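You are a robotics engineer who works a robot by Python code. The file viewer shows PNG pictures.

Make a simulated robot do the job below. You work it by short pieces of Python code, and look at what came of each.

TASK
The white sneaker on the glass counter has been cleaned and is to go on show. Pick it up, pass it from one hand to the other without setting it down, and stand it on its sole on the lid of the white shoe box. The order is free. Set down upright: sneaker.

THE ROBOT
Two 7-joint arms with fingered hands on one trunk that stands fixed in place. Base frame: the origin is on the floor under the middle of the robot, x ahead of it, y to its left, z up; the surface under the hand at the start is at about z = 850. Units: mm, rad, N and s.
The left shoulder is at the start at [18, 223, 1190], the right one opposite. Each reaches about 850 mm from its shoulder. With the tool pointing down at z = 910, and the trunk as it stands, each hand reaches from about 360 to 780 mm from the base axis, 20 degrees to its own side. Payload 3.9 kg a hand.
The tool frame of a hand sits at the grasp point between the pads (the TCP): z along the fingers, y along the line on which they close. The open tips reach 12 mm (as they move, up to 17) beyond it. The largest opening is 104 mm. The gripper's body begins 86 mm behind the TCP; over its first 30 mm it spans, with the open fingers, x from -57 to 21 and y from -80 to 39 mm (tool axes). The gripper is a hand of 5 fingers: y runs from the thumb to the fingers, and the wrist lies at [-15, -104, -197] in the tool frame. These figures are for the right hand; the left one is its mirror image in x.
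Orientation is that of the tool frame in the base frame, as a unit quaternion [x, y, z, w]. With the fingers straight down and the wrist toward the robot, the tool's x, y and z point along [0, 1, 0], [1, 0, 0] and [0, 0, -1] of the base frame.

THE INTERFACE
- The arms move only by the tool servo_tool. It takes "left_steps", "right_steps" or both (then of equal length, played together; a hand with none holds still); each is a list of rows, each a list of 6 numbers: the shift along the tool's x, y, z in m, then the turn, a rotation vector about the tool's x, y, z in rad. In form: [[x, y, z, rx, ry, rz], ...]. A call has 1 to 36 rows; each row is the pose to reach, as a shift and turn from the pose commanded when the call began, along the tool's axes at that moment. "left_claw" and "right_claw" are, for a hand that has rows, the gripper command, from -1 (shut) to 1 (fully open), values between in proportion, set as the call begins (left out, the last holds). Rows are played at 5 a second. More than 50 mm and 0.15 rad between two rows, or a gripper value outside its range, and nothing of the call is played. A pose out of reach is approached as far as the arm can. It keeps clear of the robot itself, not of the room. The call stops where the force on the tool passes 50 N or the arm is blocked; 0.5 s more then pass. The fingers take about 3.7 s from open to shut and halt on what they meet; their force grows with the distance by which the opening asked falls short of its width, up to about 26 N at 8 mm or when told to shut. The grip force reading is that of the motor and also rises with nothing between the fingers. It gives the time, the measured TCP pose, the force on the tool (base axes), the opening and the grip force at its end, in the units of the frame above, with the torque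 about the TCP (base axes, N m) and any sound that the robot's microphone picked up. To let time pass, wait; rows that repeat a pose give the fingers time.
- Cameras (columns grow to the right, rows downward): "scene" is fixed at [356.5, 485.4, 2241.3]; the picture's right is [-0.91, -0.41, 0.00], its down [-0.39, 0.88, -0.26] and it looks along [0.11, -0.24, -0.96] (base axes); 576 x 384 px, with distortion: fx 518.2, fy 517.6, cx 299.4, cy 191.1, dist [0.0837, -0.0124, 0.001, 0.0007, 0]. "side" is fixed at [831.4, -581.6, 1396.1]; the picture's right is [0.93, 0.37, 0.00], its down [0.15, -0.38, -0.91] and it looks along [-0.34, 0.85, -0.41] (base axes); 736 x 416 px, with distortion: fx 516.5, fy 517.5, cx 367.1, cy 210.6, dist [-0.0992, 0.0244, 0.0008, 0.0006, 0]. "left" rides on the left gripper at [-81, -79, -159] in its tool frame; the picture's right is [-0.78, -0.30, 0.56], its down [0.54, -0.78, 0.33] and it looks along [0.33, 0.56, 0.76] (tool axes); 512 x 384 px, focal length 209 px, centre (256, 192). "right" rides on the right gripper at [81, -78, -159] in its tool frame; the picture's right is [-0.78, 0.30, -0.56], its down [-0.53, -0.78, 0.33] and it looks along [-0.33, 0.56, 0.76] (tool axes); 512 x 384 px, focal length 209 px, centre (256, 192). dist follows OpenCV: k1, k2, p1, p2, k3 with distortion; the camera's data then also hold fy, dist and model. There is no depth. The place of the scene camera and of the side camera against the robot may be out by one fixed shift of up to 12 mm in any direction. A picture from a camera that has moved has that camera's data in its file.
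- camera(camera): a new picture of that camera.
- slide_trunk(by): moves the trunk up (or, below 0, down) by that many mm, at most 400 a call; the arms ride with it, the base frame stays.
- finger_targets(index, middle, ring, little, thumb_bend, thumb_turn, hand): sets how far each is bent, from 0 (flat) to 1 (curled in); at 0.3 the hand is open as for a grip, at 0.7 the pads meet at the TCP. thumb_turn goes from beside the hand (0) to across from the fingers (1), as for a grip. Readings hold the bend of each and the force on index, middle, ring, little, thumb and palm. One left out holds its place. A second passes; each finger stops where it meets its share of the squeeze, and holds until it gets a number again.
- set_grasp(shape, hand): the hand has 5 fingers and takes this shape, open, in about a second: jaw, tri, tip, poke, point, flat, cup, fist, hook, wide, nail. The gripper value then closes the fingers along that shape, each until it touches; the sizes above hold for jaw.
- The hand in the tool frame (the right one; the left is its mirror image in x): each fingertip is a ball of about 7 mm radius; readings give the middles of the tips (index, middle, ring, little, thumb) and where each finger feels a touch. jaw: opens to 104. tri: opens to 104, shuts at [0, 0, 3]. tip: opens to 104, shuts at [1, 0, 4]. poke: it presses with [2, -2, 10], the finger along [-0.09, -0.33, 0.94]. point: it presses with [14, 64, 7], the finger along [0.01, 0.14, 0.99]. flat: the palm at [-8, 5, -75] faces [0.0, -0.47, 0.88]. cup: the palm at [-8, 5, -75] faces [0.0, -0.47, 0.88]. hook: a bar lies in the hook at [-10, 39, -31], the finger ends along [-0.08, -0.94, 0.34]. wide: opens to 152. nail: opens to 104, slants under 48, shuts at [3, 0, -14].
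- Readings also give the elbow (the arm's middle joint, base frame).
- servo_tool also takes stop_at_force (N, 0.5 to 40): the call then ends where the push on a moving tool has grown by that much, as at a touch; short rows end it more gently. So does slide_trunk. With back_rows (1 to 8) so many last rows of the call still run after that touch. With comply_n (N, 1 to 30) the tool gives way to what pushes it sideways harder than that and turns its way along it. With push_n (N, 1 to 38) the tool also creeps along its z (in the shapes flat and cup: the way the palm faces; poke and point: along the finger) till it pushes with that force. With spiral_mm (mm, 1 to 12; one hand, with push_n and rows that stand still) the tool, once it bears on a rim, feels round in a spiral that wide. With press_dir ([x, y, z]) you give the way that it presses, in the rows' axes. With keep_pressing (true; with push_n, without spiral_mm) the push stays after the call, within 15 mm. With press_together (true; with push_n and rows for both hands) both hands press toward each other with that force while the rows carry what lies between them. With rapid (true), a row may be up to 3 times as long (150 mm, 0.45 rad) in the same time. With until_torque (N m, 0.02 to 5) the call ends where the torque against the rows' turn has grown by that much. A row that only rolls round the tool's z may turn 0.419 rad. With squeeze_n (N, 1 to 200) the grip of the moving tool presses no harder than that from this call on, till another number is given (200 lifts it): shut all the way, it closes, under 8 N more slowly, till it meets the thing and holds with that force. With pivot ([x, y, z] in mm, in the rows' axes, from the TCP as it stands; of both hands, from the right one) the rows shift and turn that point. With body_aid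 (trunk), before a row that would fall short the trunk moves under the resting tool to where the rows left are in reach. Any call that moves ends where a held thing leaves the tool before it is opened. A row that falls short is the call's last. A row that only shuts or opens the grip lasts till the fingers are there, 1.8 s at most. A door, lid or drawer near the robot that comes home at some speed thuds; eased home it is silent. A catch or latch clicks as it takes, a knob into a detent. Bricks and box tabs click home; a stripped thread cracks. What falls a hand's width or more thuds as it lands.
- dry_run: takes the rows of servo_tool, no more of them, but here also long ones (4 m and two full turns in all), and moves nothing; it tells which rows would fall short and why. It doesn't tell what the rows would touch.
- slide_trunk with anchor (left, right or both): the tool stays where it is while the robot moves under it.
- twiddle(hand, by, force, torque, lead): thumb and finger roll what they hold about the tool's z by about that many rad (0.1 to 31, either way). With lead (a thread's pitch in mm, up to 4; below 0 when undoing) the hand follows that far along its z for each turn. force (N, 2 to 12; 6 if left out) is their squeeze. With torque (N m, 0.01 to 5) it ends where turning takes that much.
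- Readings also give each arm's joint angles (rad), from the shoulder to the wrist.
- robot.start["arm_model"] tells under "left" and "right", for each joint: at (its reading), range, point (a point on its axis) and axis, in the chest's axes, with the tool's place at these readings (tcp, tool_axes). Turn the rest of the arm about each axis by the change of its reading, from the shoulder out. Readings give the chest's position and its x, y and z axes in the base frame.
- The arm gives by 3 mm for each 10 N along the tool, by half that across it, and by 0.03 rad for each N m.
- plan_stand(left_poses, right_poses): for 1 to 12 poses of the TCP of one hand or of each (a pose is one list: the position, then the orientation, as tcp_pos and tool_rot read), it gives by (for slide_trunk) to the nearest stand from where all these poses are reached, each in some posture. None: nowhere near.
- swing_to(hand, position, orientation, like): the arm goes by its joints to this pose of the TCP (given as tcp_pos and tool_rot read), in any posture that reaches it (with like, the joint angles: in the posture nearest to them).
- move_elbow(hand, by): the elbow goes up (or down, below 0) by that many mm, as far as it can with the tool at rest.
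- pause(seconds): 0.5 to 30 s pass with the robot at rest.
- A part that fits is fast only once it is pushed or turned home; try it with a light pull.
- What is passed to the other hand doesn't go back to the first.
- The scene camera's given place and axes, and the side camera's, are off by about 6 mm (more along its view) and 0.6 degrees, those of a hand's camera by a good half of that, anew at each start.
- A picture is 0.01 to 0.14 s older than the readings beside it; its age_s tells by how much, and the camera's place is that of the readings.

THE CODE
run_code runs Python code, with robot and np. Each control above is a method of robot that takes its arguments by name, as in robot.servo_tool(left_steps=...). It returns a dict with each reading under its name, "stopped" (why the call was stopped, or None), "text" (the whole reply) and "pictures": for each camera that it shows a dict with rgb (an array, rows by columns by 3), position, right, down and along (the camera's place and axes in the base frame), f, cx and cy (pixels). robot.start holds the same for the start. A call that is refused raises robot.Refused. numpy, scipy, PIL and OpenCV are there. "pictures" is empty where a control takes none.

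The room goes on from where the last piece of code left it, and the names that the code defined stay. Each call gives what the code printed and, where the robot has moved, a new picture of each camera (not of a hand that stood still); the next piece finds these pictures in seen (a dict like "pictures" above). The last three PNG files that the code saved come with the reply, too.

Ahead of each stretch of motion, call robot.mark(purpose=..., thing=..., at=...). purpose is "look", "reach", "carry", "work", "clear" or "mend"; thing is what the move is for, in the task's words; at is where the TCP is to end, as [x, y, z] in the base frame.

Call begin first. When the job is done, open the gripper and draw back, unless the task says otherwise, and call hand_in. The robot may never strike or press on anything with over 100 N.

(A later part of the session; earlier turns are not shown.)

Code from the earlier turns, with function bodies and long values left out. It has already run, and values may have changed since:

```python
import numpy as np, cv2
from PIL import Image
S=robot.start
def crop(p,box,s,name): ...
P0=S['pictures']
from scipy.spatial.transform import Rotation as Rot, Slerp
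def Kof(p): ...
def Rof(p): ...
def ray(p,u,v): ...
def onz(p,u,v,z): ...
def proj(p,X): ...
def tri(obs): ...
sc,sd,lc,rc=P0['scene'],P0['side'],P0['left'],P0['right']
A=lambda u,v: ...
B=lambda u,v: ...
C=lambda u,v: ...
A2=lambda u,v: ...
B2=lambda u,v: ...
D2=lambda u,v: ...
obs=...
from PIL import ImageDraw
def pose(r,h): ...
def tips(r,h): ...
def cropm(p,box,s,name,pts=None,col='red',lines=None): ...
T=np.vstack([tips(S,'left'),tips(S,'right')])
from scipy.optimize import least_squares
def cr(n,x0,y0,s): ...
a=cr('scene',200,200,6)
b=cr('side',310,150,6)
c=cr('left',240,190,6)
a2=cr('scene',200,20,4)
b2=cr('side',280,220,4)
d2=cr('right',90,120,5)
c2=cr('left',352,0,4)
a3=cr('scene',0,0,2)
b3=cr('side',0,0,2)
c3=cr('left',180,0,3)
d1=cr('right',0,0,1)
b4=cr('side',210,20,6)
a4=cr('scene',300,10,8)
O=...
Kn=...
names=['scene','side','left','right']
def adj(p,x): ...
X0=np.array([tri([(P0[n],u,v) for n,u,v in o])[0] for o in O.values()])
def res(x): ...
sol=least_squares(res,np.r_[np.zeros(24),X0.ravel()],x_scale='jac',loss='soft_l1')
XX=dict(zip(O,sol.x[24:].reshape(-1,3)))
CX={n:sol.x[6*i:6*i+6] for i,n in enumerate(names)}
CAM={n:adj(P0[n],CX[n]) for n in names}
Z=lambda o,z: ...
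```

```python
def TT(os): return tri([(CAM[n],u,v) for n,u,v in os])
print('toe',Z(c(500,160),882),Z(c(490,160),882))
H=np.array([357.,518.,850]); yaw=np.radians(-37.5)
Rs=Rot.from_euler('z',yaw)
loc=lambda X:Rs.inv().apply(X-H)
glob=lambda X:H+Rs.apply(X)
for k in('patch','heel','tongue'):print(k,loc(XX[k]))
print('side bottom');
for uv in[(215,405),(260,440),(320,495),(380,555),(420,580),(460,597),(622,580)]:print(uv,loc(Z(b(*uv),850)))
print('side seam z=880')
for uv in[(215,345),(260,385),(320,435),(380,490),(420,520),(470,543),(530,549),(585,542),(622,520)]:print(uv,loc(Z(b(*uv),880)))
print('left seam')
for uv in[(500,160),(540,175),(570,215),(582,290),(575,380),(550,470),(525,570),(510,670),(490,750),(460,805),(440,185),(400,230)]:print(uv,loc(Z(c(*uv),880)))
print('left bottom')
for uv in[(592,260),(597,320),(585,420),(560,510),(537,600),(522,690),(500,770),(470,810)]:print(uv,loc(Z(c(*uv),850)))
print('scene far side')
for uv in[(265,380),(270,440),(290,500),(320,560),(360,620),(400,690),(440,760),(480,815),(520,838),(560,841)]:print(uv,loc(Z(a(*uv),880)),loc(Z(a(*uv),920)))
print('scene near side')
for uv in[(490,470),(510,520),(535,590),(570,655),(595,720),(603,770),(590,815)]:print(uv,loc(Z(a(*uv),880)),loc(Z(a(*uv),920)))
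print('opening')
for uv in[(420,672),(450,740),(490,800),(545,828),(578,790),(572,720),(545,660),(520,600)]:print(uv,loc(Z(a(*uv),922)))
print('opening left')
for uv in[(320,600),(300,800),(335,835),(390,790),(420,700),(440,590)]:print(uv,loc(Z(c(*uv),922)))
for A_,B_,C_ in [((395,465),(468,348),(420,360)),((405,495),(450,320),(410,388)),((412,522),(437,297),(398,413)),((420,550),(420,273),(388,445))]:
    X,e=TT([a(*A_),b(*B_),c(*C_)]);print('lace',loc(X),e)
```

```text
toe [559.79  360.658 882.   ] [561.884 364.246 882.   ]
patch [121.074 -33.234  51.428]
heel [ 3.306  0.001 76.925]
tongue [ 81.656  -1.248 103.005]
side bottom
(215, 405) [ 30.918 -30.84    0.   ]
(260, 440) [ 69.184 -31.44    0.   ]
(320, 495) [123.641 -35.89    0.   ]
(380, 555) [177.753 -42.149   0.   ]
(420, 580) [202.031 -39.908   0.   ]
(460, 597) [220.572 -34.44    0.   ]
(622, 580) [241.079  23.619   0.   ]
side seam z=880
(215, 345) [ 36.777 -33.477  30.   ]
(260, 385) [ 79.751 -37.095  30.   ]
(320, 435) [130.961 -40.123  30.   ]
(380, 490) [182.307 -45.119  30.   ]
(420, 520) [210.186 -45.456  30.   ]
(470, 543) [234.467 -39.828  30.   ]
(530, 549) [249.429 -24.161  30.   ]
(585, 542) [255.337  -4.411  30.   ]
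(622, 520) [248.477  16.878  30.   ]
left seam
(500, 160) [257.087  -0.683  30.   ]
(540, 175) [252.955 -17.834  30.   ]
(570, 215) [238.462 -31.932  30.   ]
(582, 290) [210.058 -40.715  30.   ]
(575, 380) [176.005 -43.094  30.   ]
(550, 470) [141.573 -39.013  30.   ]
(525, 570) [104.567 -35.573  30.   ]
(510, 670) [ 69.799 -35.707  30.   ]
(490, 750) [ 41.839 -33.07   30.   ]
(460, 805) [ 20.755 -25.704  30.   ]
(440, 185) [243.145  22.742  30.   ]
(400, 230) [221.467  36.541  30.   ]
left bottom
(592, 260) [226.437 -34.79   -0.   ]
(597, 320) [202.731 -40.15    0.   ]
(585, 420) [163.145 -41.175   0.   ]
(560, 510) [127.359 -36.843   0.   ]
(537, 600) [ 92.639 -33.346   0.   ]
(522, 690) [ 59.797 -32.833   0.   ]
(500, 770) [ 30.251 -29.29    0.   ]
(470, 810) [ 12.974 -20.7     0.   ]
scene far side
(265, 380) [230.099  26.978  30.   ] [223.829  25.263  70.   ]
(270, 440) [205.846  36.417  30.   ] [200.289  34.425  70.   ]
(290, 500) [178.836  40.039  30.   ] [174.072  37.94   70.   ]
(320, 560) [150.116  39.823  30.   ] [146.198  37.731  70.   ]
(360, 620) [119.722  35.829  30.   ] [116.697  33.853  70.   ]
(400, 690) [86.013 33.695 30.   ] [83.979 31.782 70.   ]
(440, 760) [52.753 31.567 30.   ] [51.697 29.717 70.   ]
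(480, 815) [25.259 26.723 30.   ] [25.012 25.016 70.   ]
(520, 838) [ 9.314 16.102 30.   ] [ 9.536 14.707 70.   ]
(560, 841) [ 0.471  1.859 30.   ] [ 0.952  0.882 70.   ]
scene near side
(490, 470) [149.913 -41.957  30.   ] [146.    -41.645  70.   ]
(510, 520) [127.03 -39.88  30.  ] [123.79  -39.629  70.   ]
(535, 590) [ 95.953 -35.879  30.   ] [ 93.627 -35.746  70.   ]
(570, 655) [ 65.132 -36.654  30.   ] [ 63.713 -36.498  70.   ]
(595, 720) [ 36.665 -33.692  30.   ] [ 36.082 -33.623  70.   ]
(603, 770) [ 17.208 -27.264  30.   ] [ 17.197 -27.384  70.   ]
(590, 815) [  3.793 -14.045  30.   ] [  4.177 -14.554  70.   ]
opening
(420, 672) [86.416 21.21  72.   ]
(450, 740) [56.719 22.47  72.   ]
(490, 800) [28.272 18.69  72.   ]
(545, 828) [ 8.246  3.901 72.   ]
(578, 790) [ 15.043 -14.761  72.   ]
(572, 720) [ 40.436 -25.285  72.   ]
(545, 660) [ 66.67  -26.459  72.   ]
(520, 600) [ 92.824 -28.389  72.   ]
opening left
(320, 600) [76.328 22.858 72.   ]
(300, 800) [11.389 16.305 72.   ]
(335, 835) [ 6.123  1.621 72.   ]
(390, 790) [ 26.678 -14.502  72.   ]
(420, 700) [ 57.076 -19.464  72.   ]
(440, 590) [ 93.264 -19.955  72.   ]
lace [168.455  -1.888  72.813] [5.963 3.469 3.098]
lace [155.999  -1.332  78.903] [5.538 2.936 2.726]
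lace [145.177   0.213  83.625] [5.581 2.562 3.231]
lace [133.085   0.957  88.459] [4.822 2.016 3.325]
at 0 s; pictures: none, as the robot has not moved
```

```python
AM=S['arm_model']
def chest(r): return np.array(r['chest position']),np.array(r['chest axes']).T
def fk(h,q,r=S,full=False):
    m=AM[h];R=np.eye(3);t=np.zeros(3);pts=[]
    for i in range(7):
        ax=np.array(m['axis'][i]);ax=ax/np.linalg.norm(ax);p=np.array(m['point'][i]);pts.append(R@p+t)
        Ri=Rot.from_rotvec(ax*(q[i]-m['at'][i])).as_matrix()
        t=t+R@(p-Ri@p);R=R@Ri
    cp,cR=chest(r)
    P=cp+cR@(R@np.array(m['tcp'])+t);RR=Rot.from_matrix(cR@R@np.array(m['tool_axes']).T)
    return (P,RR,cp+np.array(pts)@cR.T) if full else (P,RR)
for h in('left','right'):
    P,RR,pts=fk(h,S[h+'_joint angles'],full=True);print(P,RR.as_quat(),pts[[1,3,5]])
def ik(h,p,R,q0,r=S,w=0.5):
    rg=np.array(AM[h]['range']);q0=np.clip(q0,rg[:,0]+.03,rg[:,1]-.03)
    def f(q):
        P,RR=fk(h,q,r);return np.r_[P-p,300*(RR*R.inv()).as_rotvec(),w*(q-q0)]
    s=least_squares(f,q0,bounds=(rg[:,0]+.02,rg[:,1]-.02));return s.x,np.linalg.norm(s.fun[:6])
# tool in shoe frame (s along toe, y to far side, z up): tool x=-s, y=y, z=-z
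Rb=Rot.from_matrix(np.array([[-1,0,0],[0,1,0],[0,0,-1.]]).T)
def grip(tilt,roll=0,yw=0): # tilt>0: wrist leans to the toe; roll>0: wrist leans to thumb side
    return Rot.from_euler('z',yw,degrees=True)*Rot.from_euler('x',roll,degrees=True)*Rot.from_euler('y',tilt,degrees=True)*Rb
def shoe(center,yw,pitch=0):
    R=Rot.from_euler('z',yw,degrees=True)*Rot.from_euler('y',pitch,degrees=True);return np.array(center,float)-R.apply([128,-1,0]),R
def tp(sh,p,R): return sh[0]+sh[1].apply(p),sh[1]*R
L=lambda p,R:[float(x) for x in np.r_[p,R.as_quat()]]
for yw in(-45,-55,-65):
  for tilt,roll in((20,0),(30,0),(30,10),(40,10)):
    p,R=tp(shoe([658,-6,972],yw),[160,-2,28],grip(tilt,roll))
    q,e=ik('right',p,R,S['right_joint angles'])
    try: ps=robot.plan_stand(right_poses=[L(p,R)])['text']
    except Exception as ex: ps=ex
    print(yw,tilt,roll,q,round(e,1),round(np.linalg.norm(p+R.apply([-15,-104,-197])-[18,-222,1190])),ps)
```

```text
[ 441.136  365.375 1234.479] [ 0.707  0.707  0.    -0.   ] [[  18.423  224.417 1190.217]
 [ 187.325  505.68  1199.766]
 [ 336.662  380.18  1431.723]]
[ 490.     -32.846 1255.288] [ 0.707  0.707  0.    -0.001] [[  18.583 -221.684 1190.287]
 [ 281.237 -317.698 1362.122]
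 [ 385.779  -47.969 1452.648]]
-45 20 0 [ 1.493  0.336 -1.363  1.052 -1.571  0.967 -2.982] 83.5 649 by: None
-45 30 0 [ 1.392  0.325 -1.151  1.011 -1.571  1.069 -2.982] 96.5 669 by: None
-45 30 10 [ 1.351  0.401 -1.175  1.143 -1.571  0.888 -2.982] 99.8 650 by: None
-45 40 10 [ 1.243  0.36  -0.945  1.099 -1.571  1.017 -2.982] 115.2 673 by: None
-55 20 0 [ 1.48   0.31  -1.327  0.955 -1.571  0.975 -2.982] 43.1 622 by: -200.0
-55 30 0 [ 1.385  0.312 -1.134  0.935 -1.571  1.042 -2.982] 55.6 638 by: -200.0
-55 30 10 [ 1.337  0.397 -1.16   1.087 -1.571  0.854 -2.982] 57.4 617 by: -200.0
-55 40 10 [ 1.232  0.37  -0.951  1.067 -1.571  0.946 -2.982] 73.7 637 by: -200.0
-65 20 0 [ 1.478  0.268 -1.3    0.832 -1.57   0.983 -2.982] 3.2 597 by: -200.0
-65 30 0 [ 1.385  0.288 -1.118  0.843 -1.57   1.016 -2.982] 14.8 608 by: -200.0
-65 30 10 [ 1.325  0.387 -1.144  1.025 -1.571  0.82  -2.982] 14.8 584 by: -200.0
-65 40 10 [ 1.218  0.374 -0.951  1.031 -1.571  0.878 -2.982] 32.0 600 by: -200.0
at 0 s; pictures: scene, side
```

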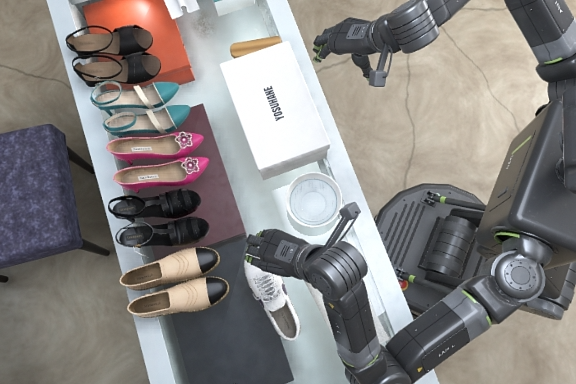

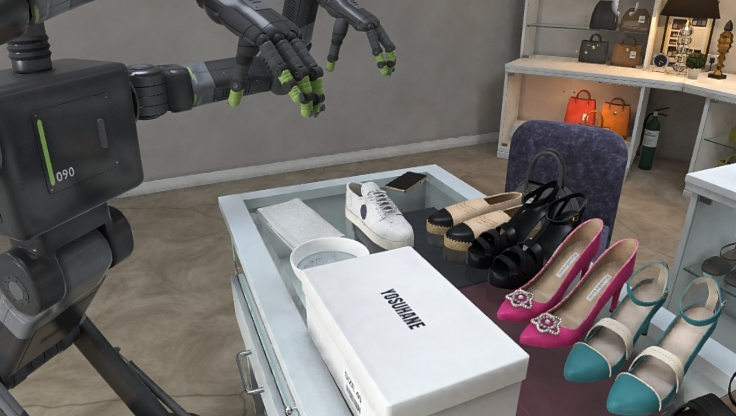

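```python
def rows(p0,R0,ps):
    return [[float(x) for x in np.r_[R0.inv().apply(p-p0)/1000,(R0.inv()*R).as_rotvec()]] for p,R in ps]
pr0,Rr0=pose(S,'right');pl0,Rl0=pose(S,'left')
qr0=np.array(S['right_joint angles']);ql0=np.array(S['left_joint angles'])
qf=qr0.copy();qf[4]+=np.pi;qf[5]*=-1;qf[6]+=np.pi
for cen,yw,tilt,roll in(([658,-6],-65,30,10),([645,-2],-55,25,10),([645,-2],-50,20,10),([650,-2],-45,10,10),([650,-2],-45,0,5)):
    p,R=tp(shoe(cen+[972],yw),[155,-2,28],grip(tilt,roll))
    print(cen,yw,tilt,roll,ik('right',p,R,qr0),ik('right',p,R,qf),round(np.linalg.norm(p+R.apply([-15,-104,-197])-[18,-222,1190])))
    print(robot.dry_run(right_steps=rows(pr0,Rr0,[(p,R)]))['text'])
    print(robot.plan_stand(right_poses=[L(p,R)])['text'])
print('facing')
for tilt in (0,-15,-25):
    p,R=tp(shoe([658,-6,972],135),[172,-2,28],grip(tilt,5,180))
    print(tilt,ik('right',p,R,qr0),ik('right',p,R,qf),round(np.linalg.norm(p+R.apply([-15,-104,-197])-[18,-222,1190])))
    print(robot.dry_run(right_steps=rows(pr0,Rr0,[(p,R)]))['text'])
```

```text
[658, -6] -65 30 10 (array([ 1.324,  0.38 , -1.145,  1.024, -1.571,  0.819, -2.982]), np.float64(12.704886314543929)) (array([ 1.361,  0.361, -1.203,  0.932,  1.715, -0.81 ,  0.033]), np.float64(0.0039915545062096935)) 582
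right hand would fall short: row 1 (row 1: joint 7 at its end (1 is at the shoulder); short by 10.0 mm and 0.017 rad; another posture of the arm reaches the last pose; with body_aid the robot looks for a place from which the rows are in reach)
right fingertips at the last pose, as now bent (base frame): [[716.0, -1.0, 1011.0], [724.0, -13.0, 1001.0], [732.0, -28.0, 996.0], [738.0, -50.0, 1005.0], [614.0, -55.0, 988.0]]
by: -200.0
[645, -2] -55 25 10 (array([ 1.38 ,  0.408, -1.252,  1.125, -1.571,  0.821, -2.982]), np.float64(38.11648392849599)) (array([ 1.378,  0.308, -1.169,  0.851,  1.756, -0.924, -0.184]), np.float64(0.004571718770551935)) 592
right hand would fall short: row 1 (row 1: joint 7 at its end (1 is at the shoulder); short by 36.0 mm and 0.087 rad; another posture of the arm reaches the last pose; with body_aid the robot looks for a place from which the rows are in reach)
right fingertips at the last pose, as now bent (base frame): [[701.0, 13.0, 1010.0], [711.0, 2.0, 1002.0], [722.0, -11.0, 999.0], [731.0, -31.0, 1009.0], [610.0, -58.0, 988.0]]
by: -200.0
[645, -2] -50 20 10 (array([ 1.447,  0.415, -1.371,  1.165, -1.571,  0.781, -2.982]), np.float64(49.66802362666616)) (array([ 1.403,  0.276, -1.181,  0.806,  1.751, -0.958, -0.286]), np.float64(0.0050506622501175925)) 596
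right hand would fall short: row 1 (row 1: joint 7 at its end (1 is at the shoulder); short by 47.0 mm and 0.122 rad; another posture of the arm reaches the last pose; with body_aid the robot looks for a place from which the rows are in reach)
right fingertips at the last pose, as now bent (base frame): [[699.0, 18.0, 1009.0], [711.0, 8.0, 1003.0], [723.0, -6.0, 1001.0], [733.0, -24.0, 1013.0], [615.0, -61.0, 988.0]]
by: -200.0
[650, -2] -45 10 10 (array([ 1.582,  0.401, -1.608,  1.195, -1.571,  0.67 , -2.982]), np.float64(51.8050052457579)) (array([ 1.445,  0.265, -1.258,  0.834,  1.686, -0.924, -0.33 ]), np.float64(0.005097169931791231)) 594
right hand would fall short: row 1 (row 1: joint 7 at its end (1 is at the shoulder); short by 53.0 mm and 0.14 rad; another posture of the arm reaches the last pose; with body_aid the robot looks for a place from which the rows are in reach)
right fingertips at the last pose, as now bent (base frame): [[703.0, 23.0, 1008.0], [716.0, 12.0, 1005.0], [728.0, 0.0, 1005.0], [737.0, -16.0, 1021.0], [626.0, -63.0, 988.0]]
by: -200.0
[650, -2] -45 0 5 (array([ 1.692,  0.325, -1.772,  1.145, -1.571,  0.695, -2.982]), np.float64(34.64309555137934)) (array([ 1.534,  0.253, -1.43 ,  0.909,  1.561, -0.905, -0.175]), np.float64(0.004376322531307202)) 585
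right hand would fall short: row 1 (row 1: joint 7 at its end (1 is at the shoulder); short by 39.0 mm and 0.105 rad; another posture of the arm reaches the last pose; with body_aid the robot looks for a place from which the rows are in reach)
right fingertips at the last pose, as now bent (base frame): [[703.0, 23.0, 1002.0], [716.0, 12.0, 1001.0], [728.0, -1.0, 1005.0], [736.0, -14.0, 1024.0], [625.0, -64.0, 993.0]]
by: -200.0
facing
0 (array([ 1.671,  0.266, -1.714,  1.157, -1.571,  0.753, -2.982]), np.float64(5.67768912798696)) (array([ 1.572,  0.261, -1.531,  1.124,  1.466, -0.859,  0.101]), np.float64(0.0029820162256780367)) 556
every row is in reach
right fingertips at the last pose, as now bent (base frame): [[663.0, 71.0, 1002.0], [675.0, 59.0, 1001.0], [687.0, 47.0, 1005.0], [695.0, 34.0, 1024.0], [584.0, -16.0, 993.0]]
-15 (array([ 1.695,  0.235, -1.747,  1.266, -1.939,  0.82 , -2.763]), np.float64(0.0019371604176584467)) (array([ 1.695,  0.236, -1.747,  1.267,  1.202, -0.82 ,  0.38 ]), np.float64(0.0019330154028447519)) 533
every row is in reach
right fingertips at the last pose, as now bent (base frame): [[663.0, 70.0, 1001.0], [676.0, 59.0, 1004.0], [686.0, 47.0, 1012.0], [690.0, 38.0, 1034.0], [585.0, -17.0, 993.0]]
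-25 (array([ 1.752,  0.192, -1.857,  1.334, -2.128,  0.858, -2.592]), np.float64(0.0014104573090292615)) (array([ 1.752,  0.192, -1.857,  1.335,  1.013, -0.858,  0.551]), np.float64(0.0014085794751004526)) 521
every row is in reach
right fingertips at the last pose, as now bent (base frame): [[664.0, 69.0, 1000.0], [676.0, 59.0, 1006.0], [685.0, 48.0, 1017.0], [686.0, 41.0, 1040.0], [585.0, -17.0, 993.0]]
at 0 s; pictures: scene, side
```

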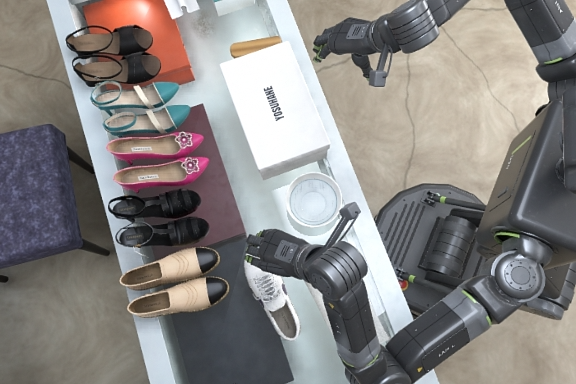

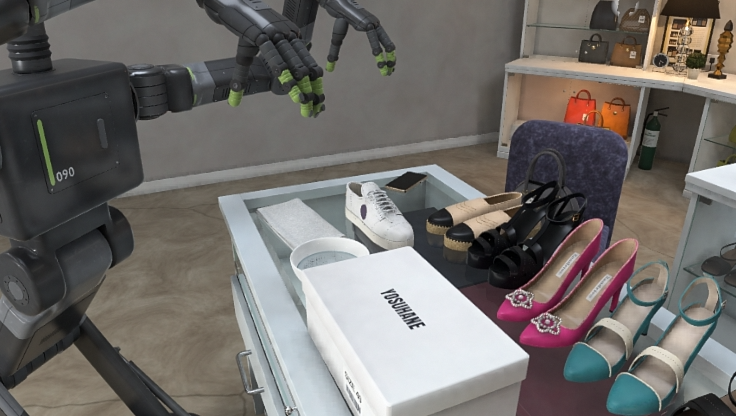

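```python
sh0=(H,Rs)
def marg(h,q):
    rg=np.array(AM[h]['range']);return np.minimum(q-rg[:,0],rg[:,1]-q).min()
def lerp(P0_,P1_,n):
    sl=Slerp([0,1],Rot.concatenate([P0_[1],P1_[1]]));return [(P0_[0]+(P1_[0]-P0_[0])*t,sl(t)) for t in np.linspace(0,1,n+1)[1:]]
def follow(h,q,ps,r=S):
    em=0;mm=9
    for p,R in ps:
        q,e=ik(h,p,R,q,r);em=max(em,e);mm=min(mm,marg(h,q))
    return q,round(em,1),round(mm,2)
gL=([92,-1,40],grip(-15,5))
PL=tp(sh0,*gL)
qL,e,m=follow('left',ql0,lerp((pl0,Rl0),PL,6));print('pick',PL[0],qL,e,m,fk('left',qL,full=True)[2][[3,5]])
print(robot.dry_run(left_steps=rows(pl0,Rl0,[PL]))['text'])
for cen in([430,60],[480,20],[480,100],[450,-40]):
  for yw in(-150,-165,-180):
    sh=shoe(cen+[1030],yw)
    mid=tp(shoe([470,250,1000],(yw-37)/2),*gL)
    a_=follow('left',qL,lerp(PL,mid,4)+lerp(mid,tp(sh,*gL),4))
    b_=follow('right',qr0,lerp((pr0,Rr0),tp(sh,[172,-2,28],grip(-20,5,180)),5))
    print(cen,yw,a_,b_)
print('V')
gL=([92,-1,42],grip(-25,0));PL=tp(sh0,*gL)
qL,e,m=follow('left',ql0,lerp((pl0,Rl0),PL,6));print('pick',PL[0],qL,e,m,fk('left',qL,full=True)[2][[3,5]])
for cen in([520,60],[560,40],[480,100]):
  for yw in(-65,-80,-90):
    sh=shoe(cen+[1030],yw)
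    a_=follow('left',qL,lerp(PL,tp(sh,*gL),6))
    b_=follow('right',qr0,lerp((pr0,Rr0),tp(sh,[158,-2,28],grip(25,10)),5))
    print(cen,yw,a_,b_)
```

```text
pick [429.38  461.201 890.   ] [ 0.734  1.486 -1.089  2.057  0.507 -1.102  1.91 ] 0.0 0.28 [[  54.785  549.365 1161.792]
 [ 304.153  405.658 1066.827]]
every row is in reach
left fingertips at the last pose, as now bent (base frame): [[469.0, 503.0, 896.0], [457.0, 514.0, 890.0], [444.0, 525.0, 890.0], [426.0, 533.0, 904.0], [393.0, 414.0, 885.0]]
[430, 60] -150 (array([ 1.288,  0.685, -0.946,  1.714,  1.686, -1.305, -0.032]), np.float64(0.0), np.float64(0.38)) (array([ 2.419,  0.228, -2.483,  1.854, -2.767, -0.574, -2.157]), np.float64(4.4), np.float64(0.02))
[430, 60] -165 (array([ 1.318,  0.577, -0.947,  1.53 ,  1.817, -1.435, -0.332]), np.float64(0.0), np.float64(0.4)) (array([ 2.538,  0.13 , -2.546,  1.984, -2.316, -0.36 , -2.323]), np.float64(16.8), np.float64(0.02))
[430, 60] -180 (array([ 1.359,  0.458, -0.962,  1.344,  1.903, -1.591, -0.593]), np.float64(0.0), np.float64(0.41)) (array([ 2.25 ,  0.376, -2.111,  2.07 , -1.631,  0.344, -2.982]), np.float64(0.0), np.float64(0.02))
[480, 20] -150 (array([ 1.346,  0.501, -0.979,  1.466,  1.639, -1.312, -0.104]), np.float64(0.0), np.float64(0.38)) (array([ 2.362,  0.277, -2.545,  1.69 , -2.842, -0.733, -2.17 ]), np.float64(25.2), np.float64(0.02))
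[480, 20] -165 (array([ 1.384,  0.388, -0.975,  1.246,  1.77 , -1.449, -0.427]), np.float64(0.0), np.float64(0.4)) (array([ 2.432,  0.269, -2.546,  1.842, -2.742, -0.448, -2.047]), np.float64(40.2), np.float64(0.02))
[480, 20] -180 (array([ 1.44 ,  0.255, -0.985,  0.999,  1.849, -1.617, -0.725]), np.float64(0.0), np.float64(0.39)) (array([ 2.499,  0.205, -2.546,  1.951, -2.488, -0.187, -2.039]), np.float64(0.0), np.float64(0.02))
[480, 100] -150 (array([ 1.311,  0.659, -0.919,  1.474,  1.733, -1.375, -0.238]), np.float64(0.0), np.float64(0.38)) (array([ 2.33 ,  0.079, -2.485,  1.586, -2.73 , -0.683, -2.127]), np.float64(11.7), np.float64(0.02))
[480, 100] -165 (array([ 1.358,  0.541, -0.928,  1.265,  1.834, -1.529, -0.53 ]), np.float64(0.0), np.float64(0.4)) (array([ 2.446, -0.   , -2.546,  1.728, -2.405, -0.451, -2.17 ]), np.float64(26.9), np.float64(0.02))
[480, 100] -180 (array([ 1.418,  0.411, -0.952,  1.045,  1.889, -1.701, -0.798]), np.float64(0.0), np.float64(0.31)) (array([ 2.26 ,  0.194, -2.19 ,  1.877, -1.571,  0.233, -2.982]), np.float64(15.4), np.float64(0.02))
[450, -40] -150 (array([ 1.355,  0.419, -1.028,  1.563,  1.554, -1.26 ,  0.073]), np.float64(0.0), np.float64(0.38)) (array([ 2.387,  0.44 , -2.546,  1.859, -2.842, -0.663, -2.249]), np.float64(43.6), np.float64(0.02))
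[450, -40] -165 (array([ 1.379,  0.317, -1.014,  1.354,  1.715, -1.37 , -0.272]), np.float64(0.0), np.float64(0.4)) (array([ 2.452,  0.469, -2.546,  2.02 , -2.842, -0.369, -2.07 ]), np.float64(44.0), np.float64(0.02))
[450, -40] -180 (array([ 1.422,  0.193, -1.014,  1.119,  1.823, -1.524, -0.581]), np.float64(0.0), np.float64(0.41)) (array([ 2.522,  0.448, -2.546,  2.2  , -1.708,  0.001, -2.982]), np.float64(23.4), np.float64(0.02))
V
pick [429.38  461.201 892.   ] [ 0.767  1.578 -1.175  2.032  0.551 -0.833  2.022] 0.0 0.3 [[  34.919  552.142 1183.503]
 [ 288.89   437.365 1064.419]]
[520, 60] -65 (array([ 1.362,  0.642, -1.102,  2.035,  0.819, -1.643,  1.759]), np.float64(0.0), np.float64(0.29)) (array([ 1.604,  0.555, -1.517,  1.692, -1.867,  0.75 , -2.2  ]), np.float64(0.0), np.float64(0.56))
[520, 60] -80 (array([ 1.354,  0.722, -1.083,  1.967,  0.965, -1.407,  1.453]), np.float64(0.0), np.float64(0.33)) (array([ 1.653,  0.543, -1.576,  1.839, -2.204,  0.915, -1.669]), np.float64(0.0), np.float64(0.53))
[520, 60] -90 (array([ 1.355,  0.746, -1.076,  1.89 ,  1.095, -1.283,  1.216]), np.float64(0.0), np.float64(0.36)) (array([ 1.69 ,  0.501, -1.615,  1.901, -2.324,  1.08 , -1.401]), np.float64(0.0), np.float64(0.52))
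[560, 40] -65 (array([ 1.386,  0.546, -1.127,  1.861,  0.791, -1.587,  1.702]), np.float64(0.0), np.float64(0.35)) (array([ 1.577,  0.539, -1.478,  1.529, -1.727,  0.743, -2.422]), np.float64(0.0), np.float64(0.57))
[560, 40] -80 (array([ 1.383,  0.615, -1.109,  1.792,  0.945, -1.367,  1.395]), np.float64(0.0), np.float64(0.38)) (array([ 1.644,  0.55 , -1.57 ,  1.698, -2.107,  0.835, -1.832]), np.float64(0.0), np.float64(0.54))
[560, 40] -90 (array([ 1.386,  0.632, -1.101,  1.712,  1.081, -1.254,  1.155]), np.float64(0.0), np.float64(0.4)) (array([ 1.675,  0.522, -1.606,  1.773, -2.269,  0.984, -1.534]), np.float64(0.0), np.float64(0.53))
[480, 100] -65 (array([ 1.327,  0.804, -1.053,  2.212,  0.88 , -1.653,  1.779]), np.float64(0.0), np.float64(0.22)) (array([ 1.623,  0.493, -1.539,  1.807, -2.03 ,  0.802, -1.956]), np.float64(0.0), np.float64(0.55))
[480, 100] -80 (array([ 1.312,  0.892, -1.031,  2.133,  1.024, -1.402,  1.46 ]), np.float64(0.0), np.float64(0.28)) (array([ 1.67 ,  0.454, -1.588,  1.928, -2.29 ,  1.02 , -1.493]), np.float64(0.0), np.float64(0.52))
[480, 100] -90 (array([ 1.308,  0.917, -1.024,  2.052,  1.154, -1.276,  1.218]), np.float64(0.0), np.float64(0.32)) (array([ 1.715,  0.394, -1.632,  1.972, -2.363,  1.192, -1.249]), np.float64(0.0), np.float64(0.5))
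at 0 s; pictures: scene, side
```

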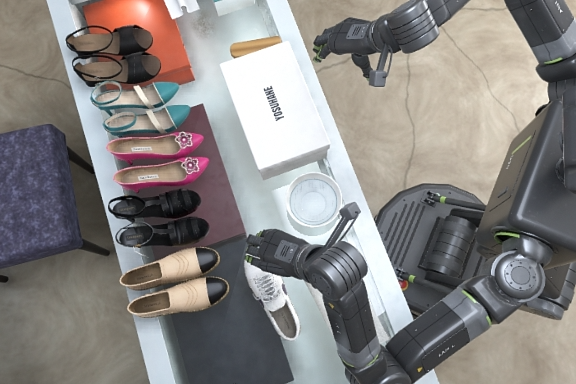

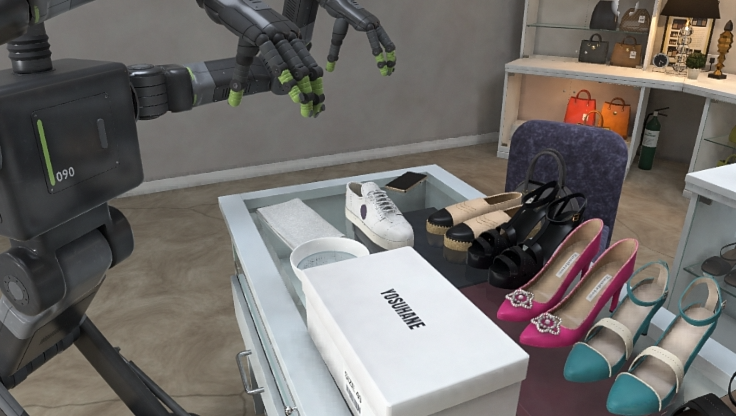

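```python
sh=shoe([520,100,1020],-78)
gL=([92,-1,42],grip(-25,0))
for sR,tilt,roll,yy in((170,30,8,0),(160,30,8,0),(160,25,8,-4),(150,25,8,-4),(140,25,8,0),(120,20,0,0)):
    t=robot.dry_run(left_steps=rows(pl0,Rl0,[tp(sh,*gL)]*2),right_steps=rows(pr0,Rr0,[tp(sh,[sR+80,-2,110],grip(tilt,roll,yy)),tp(sh,[sR,-2,28],grip(tilt,roll,yy))]))['text']
    print(sR,tilt,roll,yy,[l for l in t.split('\n') if 'fingertips at' not in l])
outline=np.array([(0,0),(4,-15),(20,-27),(42,-33),(100,-36),(141,-39),(180,-44),(210,-43),(238,-33),(253,-18),(257,0),(243,22),(221,34),(180,40),(150,40),(120,36),(53,32),(25,27),(9,16)],float)
outline=np.c_[outline,np.zeros(len(outline))]
LC=np.mean([XX[k] for k in('FL','NL','NR','FR')],0);U=XX['NR']-XX['NL']+XX['FR']-XX['FL'];hu=np.linalg.norm(U)/4;U[2]=0;U/=np.linalg.norm(U);V=np.array([-U[1],U[0],0]);hv=(XX['FL']-XX['NL']+XX['FR']-XX['NR'])@V/4
print(LC,U,hu,hv)
def lidm(sh):
    X=sh[0]+sh[1].apply(outline)-LC;return np.round([hu+(X@U).min(),hu-(X@U).max(),hv+(X@V).min(),hv-(X@V).max()])
qh=np.array([1.65,.54,-1.57,1.7,-2.1,.83,-1.83])
for cen in([647,-2],[640,3]):
 for yw in(-58,-63,-68):
  for tilt,roll,yy in((20,5,-4),(25,5,-4),(25,10,-4),(30,8,-4)):
    sh=shoe(cen+[972],yw);P=tp(sh,[160,-2,28],grip(tilt,roll,yy))
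    rg=np.array(AM['right']['range'])
    def f(q):
        p_,R_=fk('right',q);return np.r_[p_-P[0],300*(R_*P[1].inv()).as_rotvec(),1.0*(q[6]+2)]
    s=least_squares(f,qh,bounds=(rg[:,0]-[0,0,0,0,0,0,2],rg[:,1]))
    print(cen,yw,tilt,roll,yy,lidm(sh),s.x)
```

```text
170 30 8 0 ['every row is in reach']
160 30 8 0 ['every row is in reach']
160 25 8 -4 ['every row is in reach']
150 25 8 -4 ['every row is in reach']
140 25 8 0 ['every row is in reach']
120 20 0 0 ['every row is in reach']
[657.979  -6.213 971.707] [ 0.708 -0.706  0.   ] 157.2288898116022 97.8948265711085
[647, -2] -58 20 5 -4 [22. 42. 34. 52.] [ 1.436  0.319 -1.271  0.932 -1.571  0.913 -3.031]
[647, -2] -58 25 5 -4 [22. 42. 34. 52.] [ 1.376  0.296 -1.126  0.875 -1.571  0.969 -3.099]
[647, -2] -58 25 10 -4 [22. 42. 34. 52.] [ 1.339  0.349 -1.13   0.973 -1.571  0.871 -3.1  ]
[647, -2] -58 30 8 -4 [22. 42. 34. 52.] [ 1.298  0.294 -0.982  0.872 -1.571  0.973 -3.17 ]
[647, -2] -63 20 5 -4 [24. 45. 28. 44.] [ 1.497  0.367 -1.43   1.03  -1.571  0.818 -2.837]
[647, -2] -63 25 5 -4 [24. 45. 28. 44.] [ 1.415  0.359 -1.271  0.99  -1.571  0.868 -2.91 ]
[647, -2] -63 25 10 -4 [24. 45. 28. 44.] [ 1.405  0.414 -1.315  1.079 -1.571  0.748 -2.894]
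[647, -2] -63 30 8 -4 [24. 45. 28. 44.] [ 1.325  0.369 -1.128  0.998 -1.571  0.859 -2.981]
[647, -2] -68 20 5 -4 [27. 49. 21. 37.] [ 1.588  0.397 -1.619  1.113 -1.571  0.717 -2.629]
[647, -2] -68 25 5 -4 [27. 49. 21. 37.] [ 1.491  0.409 -1.452  1.087 -1.571  0.759 -2.706]
[647, -2] -68 25 10 -4 [27. 49. 21. 37.] [ 1.524  0.457 -1.562  1.171 -1.571  0.606 -2.657]
[647, -2] -68 30 8 -4 [27. 49. 21. 37.] [ 1.397  0.435 -1.322  1.105 -1.571  0.729 -2.771]
[640, 3] -58 20 5 -4 [14. 51. 32. 53.] [ 1.445  0.336 -1.305  0.983 -1.571  0.895 -2.985]
[640, 3] -58 25 5 -4 [14. 51. 32. 53.] [ 1.377  0.315 -1.157  0.93  -1.571  0.951 -3.054]
[640, 3] -58 25 10 -4 [14. 51. 32. 53.] [ 1.345  0.368 -1.167  1.023 -1.571  0.849 -3.054]
[640, 3] -58 30 8 -4 [14. 51. 32. 53.] [ 1.294  0.315 -1.012  0.928 -1.571  0.954 -3.125]
[640, 3] -63 20 5 -4 [16. 54. 26. 45.] [ 1.514  0.381 -1.471  1.075 -1.571  0.796 -2.791]
[640, 3] -63 25 5 -4 [16. 54. 26. 45.] [ 1.426  0.376 -1.309  1.037 -1.571  0.847 -2.864]
[640, 3] -63 25 10 -4 [16. 54. 26. 45.] [ 1.423  0.429 -1.363  1.123 -1.571  0.721 -2.845]
[640, 3] -63 30 8 -4 [16. 54. 26. 45.] [ 1.332  0.388 -1.165  1.047 -1.571  0.836 -2.936]
[640, 3] -68 20 5 -4 [18. 57. 19. 38.] [ 1.615  0.404 -1.668  1.154 -1.571  0.692 -2.579]
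[640, 3] -68 25 5 -4 [18. 57. 19. 38.] [ 1.512  0.421 -1.499  1.13  -1.571  0.734 -2.658]
[640, 3] -68 25 10 -4 [18. 57. 19. 38.] [ 1.559  0.465 -1.627  1.211 -1.571  0.571 -2.6  ]
[640, 3] -68 30 8 -4 [18. 57. 19. 38.] [ 1.417  0.451 -1.373  1.149 -1.571  0.7   -2.722]
at 0 s; pictures: scene, side
```

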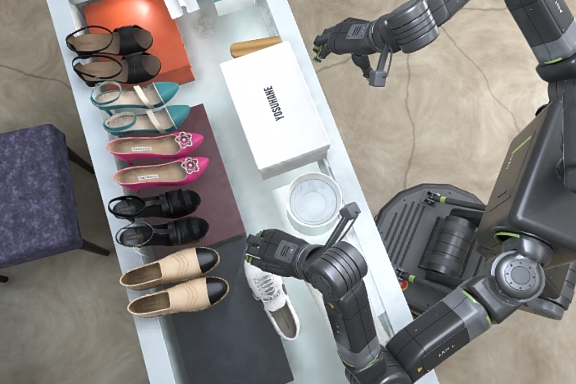

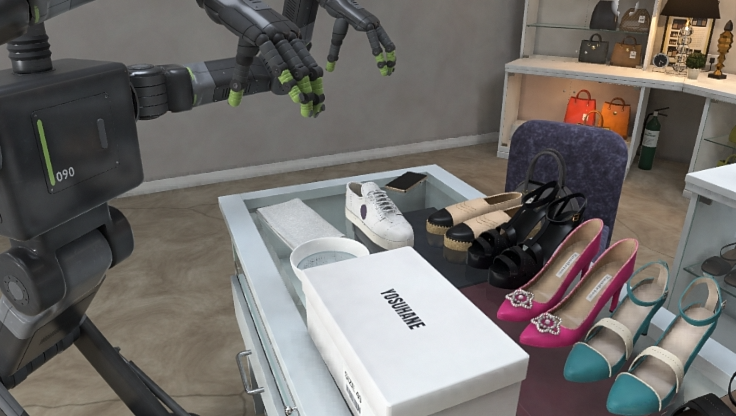

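```python
CMD={'left':(pl0.copy(),Rl0),'right':(pr0.copy(),Rr0)}
LAST=S
def ease(n):
    t=np.linspace(0,1,n+1)[1:];return 0.5-0.5*np.cos(np.pi*t)
def bez(ctrl,t):
    c=[np.array(x,float) for x in ctrl]
    while len(c)>1:c=[x*(1-t)+y*t for x,y in zip(c[:-1],c[1:])]
    return c[0]
def path(P0_,P1_,n,via=(),rw=None):
    sl=Slerp([0,1],Rot.concatenate([P0_[1],P1_[1]]))
    return [(bez([P0_[0],*via,P1_[0]],t),sl(float(np.clip(t if rw is None else bez(rw,t),0,1)))) for t in ease(n)]
def steps(h,ps):
    a=[CMD[h]]+ps
    return round(max(np.linalg.norm(x[0]-y[0]) for x,y in zip(a[:-1],a[1:])),1),round(max((x[1].inv()*y[1]).magnitude() for x,y in zip(a[:-1],a[1:])),3)
def dry(**hp):
    for h,ps in hp.items():print(h,steps(h,ps))
    t=robot.dry_run(**{h+'_steps':rows(*CMD[h],ps) for h,ps in hp.items()})['text'];print(t);return 'every row is in reach' in t
def go(left=None,right=None,quiet=False,**kw):
    global LAST
    hp={h:ps for h,ps in(('left',left),('right',right)) if ps}
    r=robot.servo_tool(**{h+'_steps':rows(*CMD[h],ps) for h,ps in hp.items()},**kw);LAST=r
    for h,ps in hp.items():
        CMD[h]=ps[-1] if not r['stopped'] else pose(r,h)
        p,R=pose(r,h);print(h,'err',p-ps[-1][0],(R*ps[-1][1].inv()).as_rotvec())
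    print('stopped',r['stopped'])
    if not quiet:print(r['text'])
    return r
gL=(np.array([92,-1,45.]),grip(-25,0,-5))
PL=tp(sh0,*gL)
pre=tp(sh0,gL[0]+[-15,0,85],gL[1])
ps=path(CMD['left'],pre,13,via=[pre[0]+Rs.apply([-15,0,90])])
if dry(left=ps):
    robot.mark(purpose='reach',thing='white sneaker',at=[float(x) for x in PL[0]])
    r1=go(left=ps,left_claw=1)
```

```text
left (np.float64(35.5), 0.112)
every row is in reach
left fingertips at the last pose, as now bent (base frame): [[461.0, 508.0, 982.0], [450.0, 519.0, 974.0], [438.0, 531.0, 970.0], [420.0, 544.0, 981.0], [377.0, 426.0, 980.0]]
left err [-0.679  1.568  2.2  ] [-0.005  0.001 -0.002]
stopped None
clock: 3.8
left_tcp_pos: [416.8, 471.9, 982.2]
left_tool_rot: [0.354, 0.909, -0.081, 0.202]
left_wrist_force: [-0.4, 0.5, 0.6]
left_torque: [0.01, 0.03, -0.03]
left_grip_width: 103.7
left_finger_force: 0.1
left_shape: jaw
left_bend: [0.3, 0.3, 0.3, 0.3, 0.3, 0.97]
left_finger forces: [0.1, 0.0, 0.0, 0.0, 0.0, 0.1]
left_fingertips: [[-6.0, 58.3, 3.2], [11.3, 58.8, 4.0], [28.6, 60.1, 0.7], [42.3, 56.4, -19.6], [-0.1, -59.6, 1.2]]
left_joint angles: [0.934, 1.745, -1.103, 2.101, 0.925, -0.834, 1.676]
left_elbow: [-7.0, 548.1, 1223.5]
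right_tcp_pos: [490.8, -32.0, 1254.4]
right_tool_rot: [0.707, 0.707, -0.001, 0.0]
right_wrist_force: [-0.2, 0.2, -0.1]
right_torque: [0.02, 0.0, -0.02]
right_grip_width: 103.7
right_finger_force: 0.1
right_shape: jaw
right_bend: [0.3, 0.3, 0.3, 0.3, 0.3, 0.97]
right_finger forces: [0.0, 0.1, 0.1, 0.0, 0.1, 0.0]
right_fingertips: [[6.8, 57.9, 3.1], [-10.6, 59.4, 4.1], [-27.5, 59.0, 0.3], [-43.8, 57.2, -18.6], [0.4, -58.8, 1.9]]
right_joint angles: [2.173, 0.36, -1.508, 1.525, -1.637, 1.606, -1.977]
right_elbow: [280.2, -316.0, 1362.4]
left joints allow a turn about the tool's z of: [0.524, -1.92]
trunk travel left (down, up): [-305.0, 87.0]
chest position: [-21.2, 2.1, 1191.5]
chest axes: [[0.9996, -0.0001, -0.0287], [0.0, 1.0, -0.0018], [0.0287, 0.0018, 0.9996]]
at 4 s; pictures: scene, left, side
```

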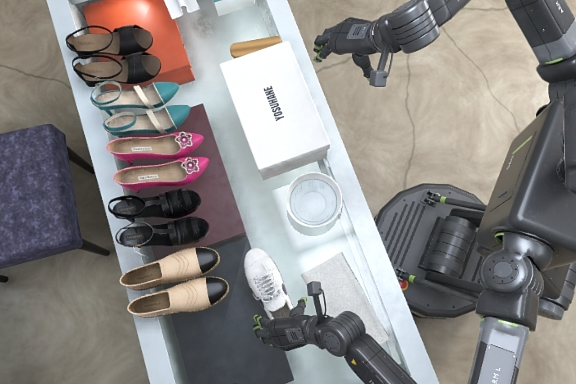

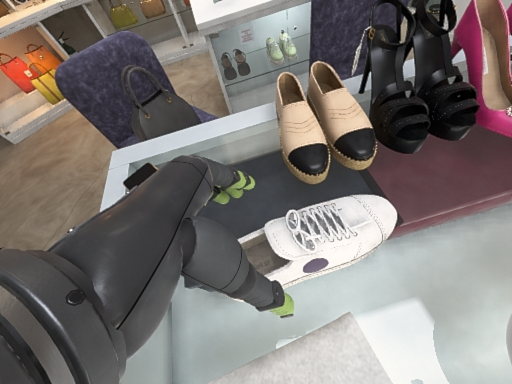

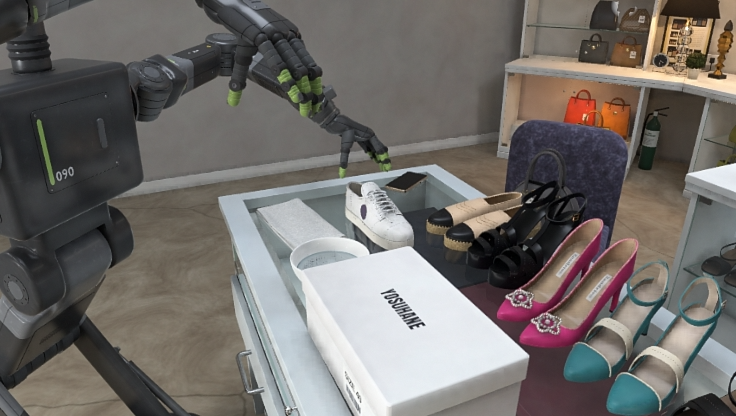

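```python
def fixcam(n,p):
    if n in('scene','side'):return adj(p,CX[n])
    M=Rof(p).T@Rof(P0[n]);return adj(p,np.r_[M@CX[n][:3],M@CX[n][3:]])
def cams():return {n:fixcam(n,p) for n,p in seen.items()}
C1=cams()
KP={'patch':loc(XX['patch']),'heel':loc(XX['heel']),'tongue':loc(XX['tongue']),'toe':np.array([257,-1,30.])}
def overlay(p,box,s,name,sh,r=None):
    g=lambda X:sh[0]+sh[1].apply(X);o=np.vstack([outline,outline[:1]]);r=r or LAST
    pts=np.vstack([g(np.array(list(KP.values()))),tips(r,'left'),tips(r,'right')])
    pts=pts[(pts-p['position'])@p['along']>20]
    cropm(p,box,s,name,pts,lines=[g(o),g(o+[0,0,30])])
overlay(C1['left'],(190,150,410,330),5,'a.png',sh0)
overlay(C1['side'],(310,120,440,260),7,'b.png',sh0)
overlay(C1['scene'],(220,235,340,360),7,'c.png',sh0)
```

```text
at 4 s; pictures: a.png, b.png, c.png
```

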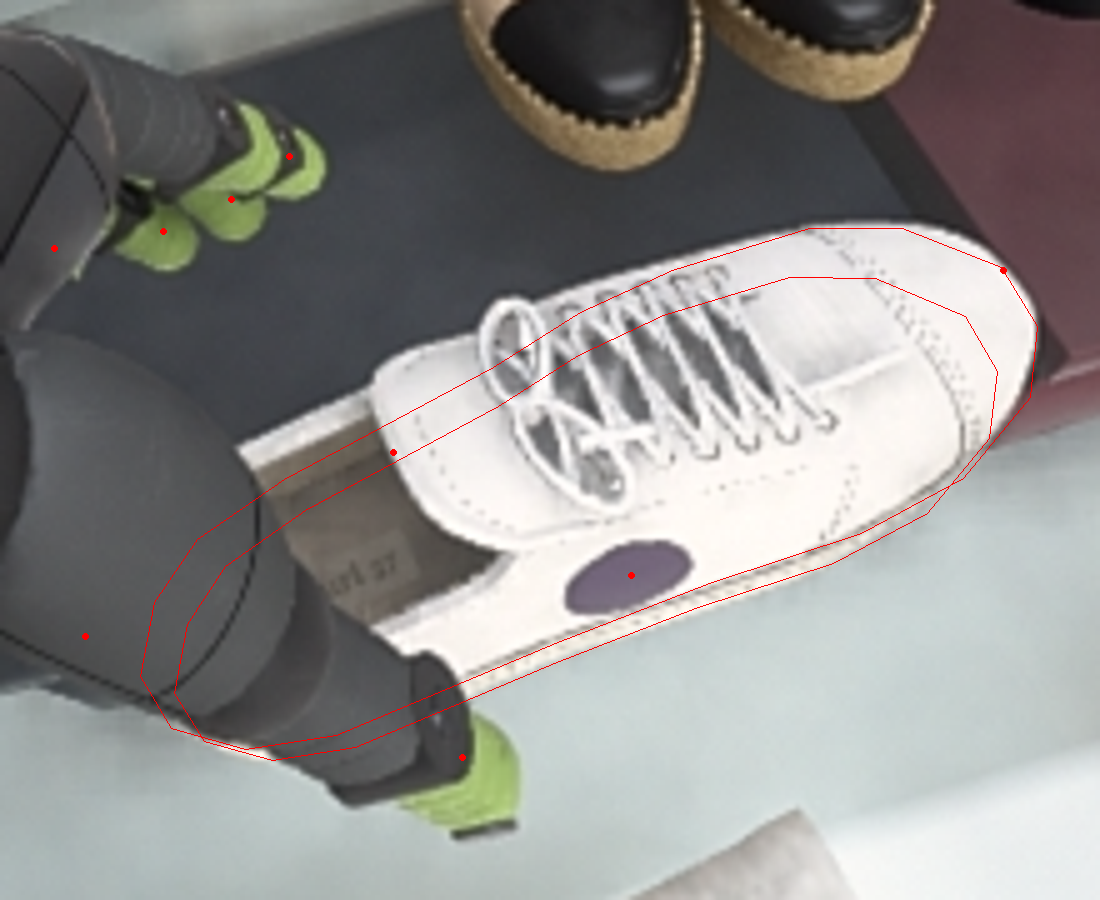

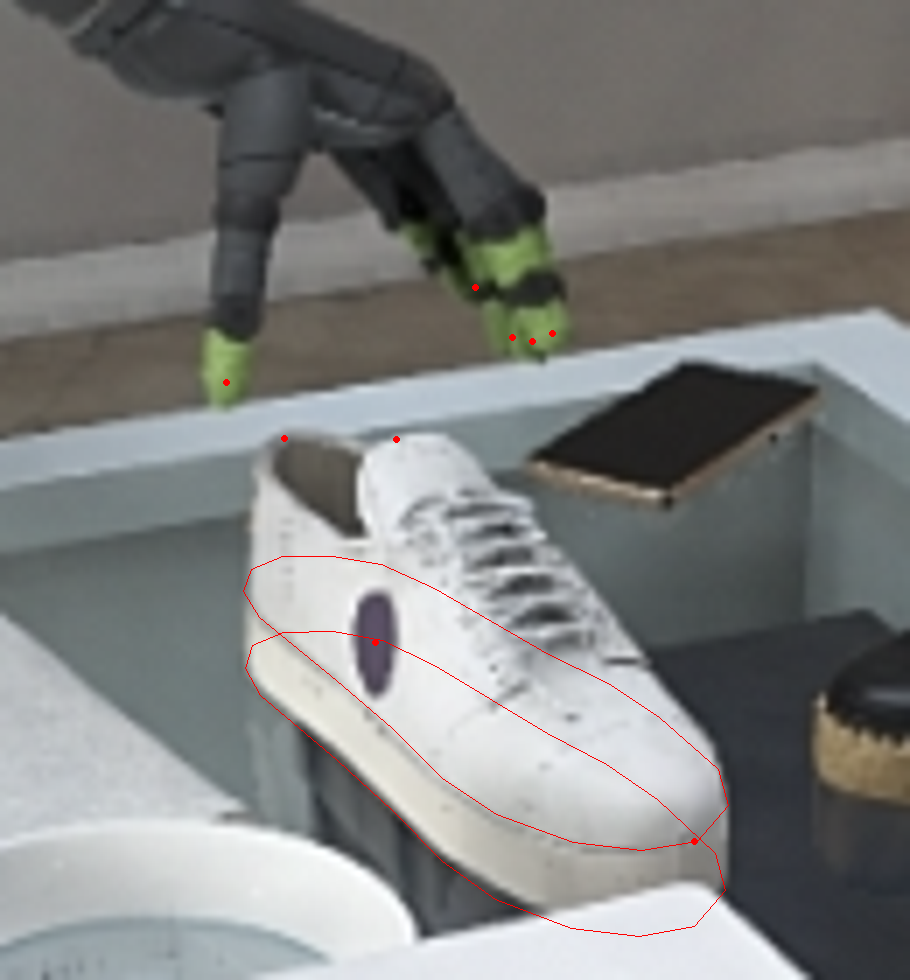

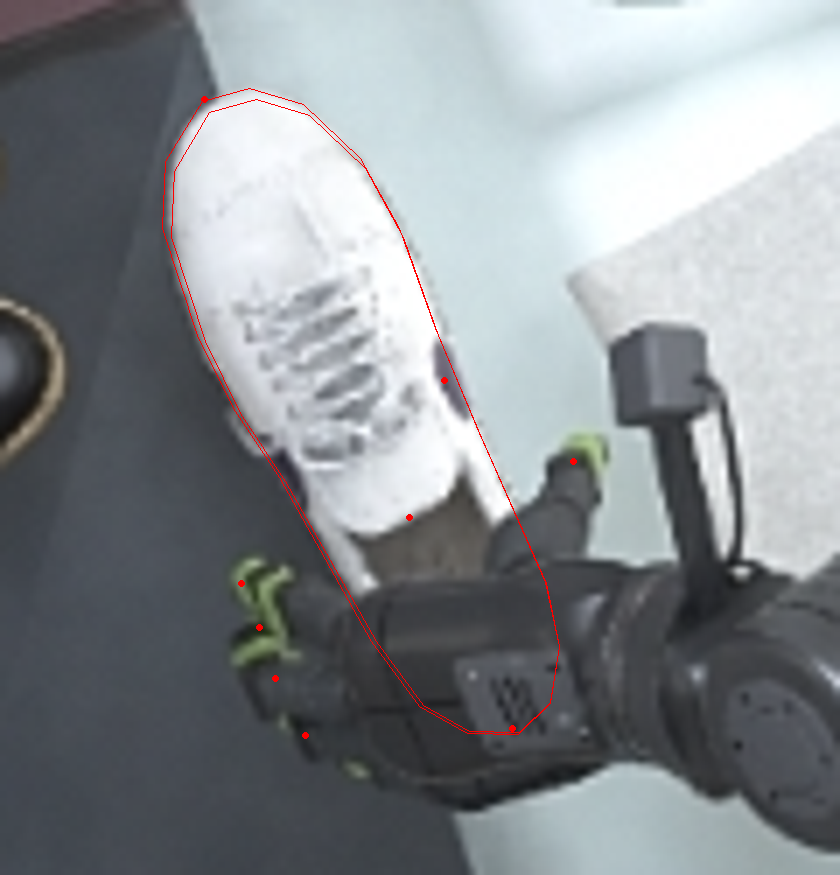

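```python
tgt=(PL[0]+np.array([0.5,-1.2,-3.5]),PL[1])
ps=path(CMD['left'],tgt,8)
r2=go(left=ps,quiet=True);print(r2['left_wrist_force'],r2['left_finger forces'])
if not r2['stopped'] and np.linalg.norm(r2['left_wrist_force'])<4:
    r3=go(left=[tgt]*2,left_claw=-1)
```

```text
left err [ 1.22  -0.701  1.7  ] [-0.005  0.001 -0.002]
stopped None
[0.1, -1.0, -0.1] [0.0, 0.0, 0.1, 0.1, 0.1, 0.0]
left err [ 0.02  -0.301  2.4  ] [-0.003  0.    -0.003]
stopped None
clock: 8.4
left_tcp_pos: [429.9, 459.7, 893.9]
left_tool_rot: [0.355, 0.909, -0.08, 0.202]
left_wrist_force: [-0.2, 0.9, 0.3]
left_mean force: [0.21, 0.52, 0.09]
left_torque: [0.0, -0.03, -0.14]
left_grip_width: 54.6
left_finger_force: 26.1
left_shape: jaw
left_bend: [0.46, 0.46, 0.47, 0.51, 0.53, 1.0]
left_finger forces: [13.0, 7.4, 3.7, 0.7, 24.3, 0.0]
left_fingertips: [[-5.8, 39.1, 3.7], [11.0, 39.6, 4.1], [27.0, 37.4, 0.1], [42.6, 34.8, -11.8], [-1.4, -34.5, 3.0]]
left_touch: [[-6.9, 35.4, 5.1], [11.1, 34.1, 4.0], [26.5, 31.4, 1.0], [42.1, 29.5, -12.4], [0.2, -30.2, 3.4]]
left_joint angles: [0.829, 1.6, -1.234, 2.016, 0.602, -0.74, 1.913]
left_elbow: [32.2, 550.7, 1189.3]
right_tcp_pos: [491.0, -31.9, 1254.3]
right_tool_rot: [0.707, 0.707, -0.001, 0.0]
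right_wrist_force: [-0.2, -0.1, 0.0]
right_mean force: [0.03, 0.1, 0.03]
right_torque: [-0.01, -0.01, -0.02]
right_grip_width: 103.7
right_finger_force: 0.1
right_shape: jaw
right_bend: [0.3, 0.3, 0.3, 0.3, 0.3, 0.97]
right_finger forces: [0.0, 0.0, 0.0, 0.1, 0.0, 0.0]
right_fingertips: [[6.8, 57.9, 3.1], [-10.6, 59.4, 4.1], [-27.5, 59.0, 0.3], [-43.8, 57.2, -18.6], [0.4, -58.8, 1.9]]
right_joint angles: [2.173, 0.36, -1.508, 1.527, -1.637, 1.606, -1.977]
right_elbow: [280.2, -316.0, 1362.4]
left joints allow a turn about the tool's z of: [6.283, -1.92]
trunk travel left (down, up): [-305.0, 87.0]
chest position: [-21.0, 2.2, 1191.5]
chest axes: [[0.9996, 0.0, -0.0289], [0.0, 1.0, -0.0019], [0.0289, 0.0019, 0.9996]]
at 8 s; pictures: scene, left, side
```

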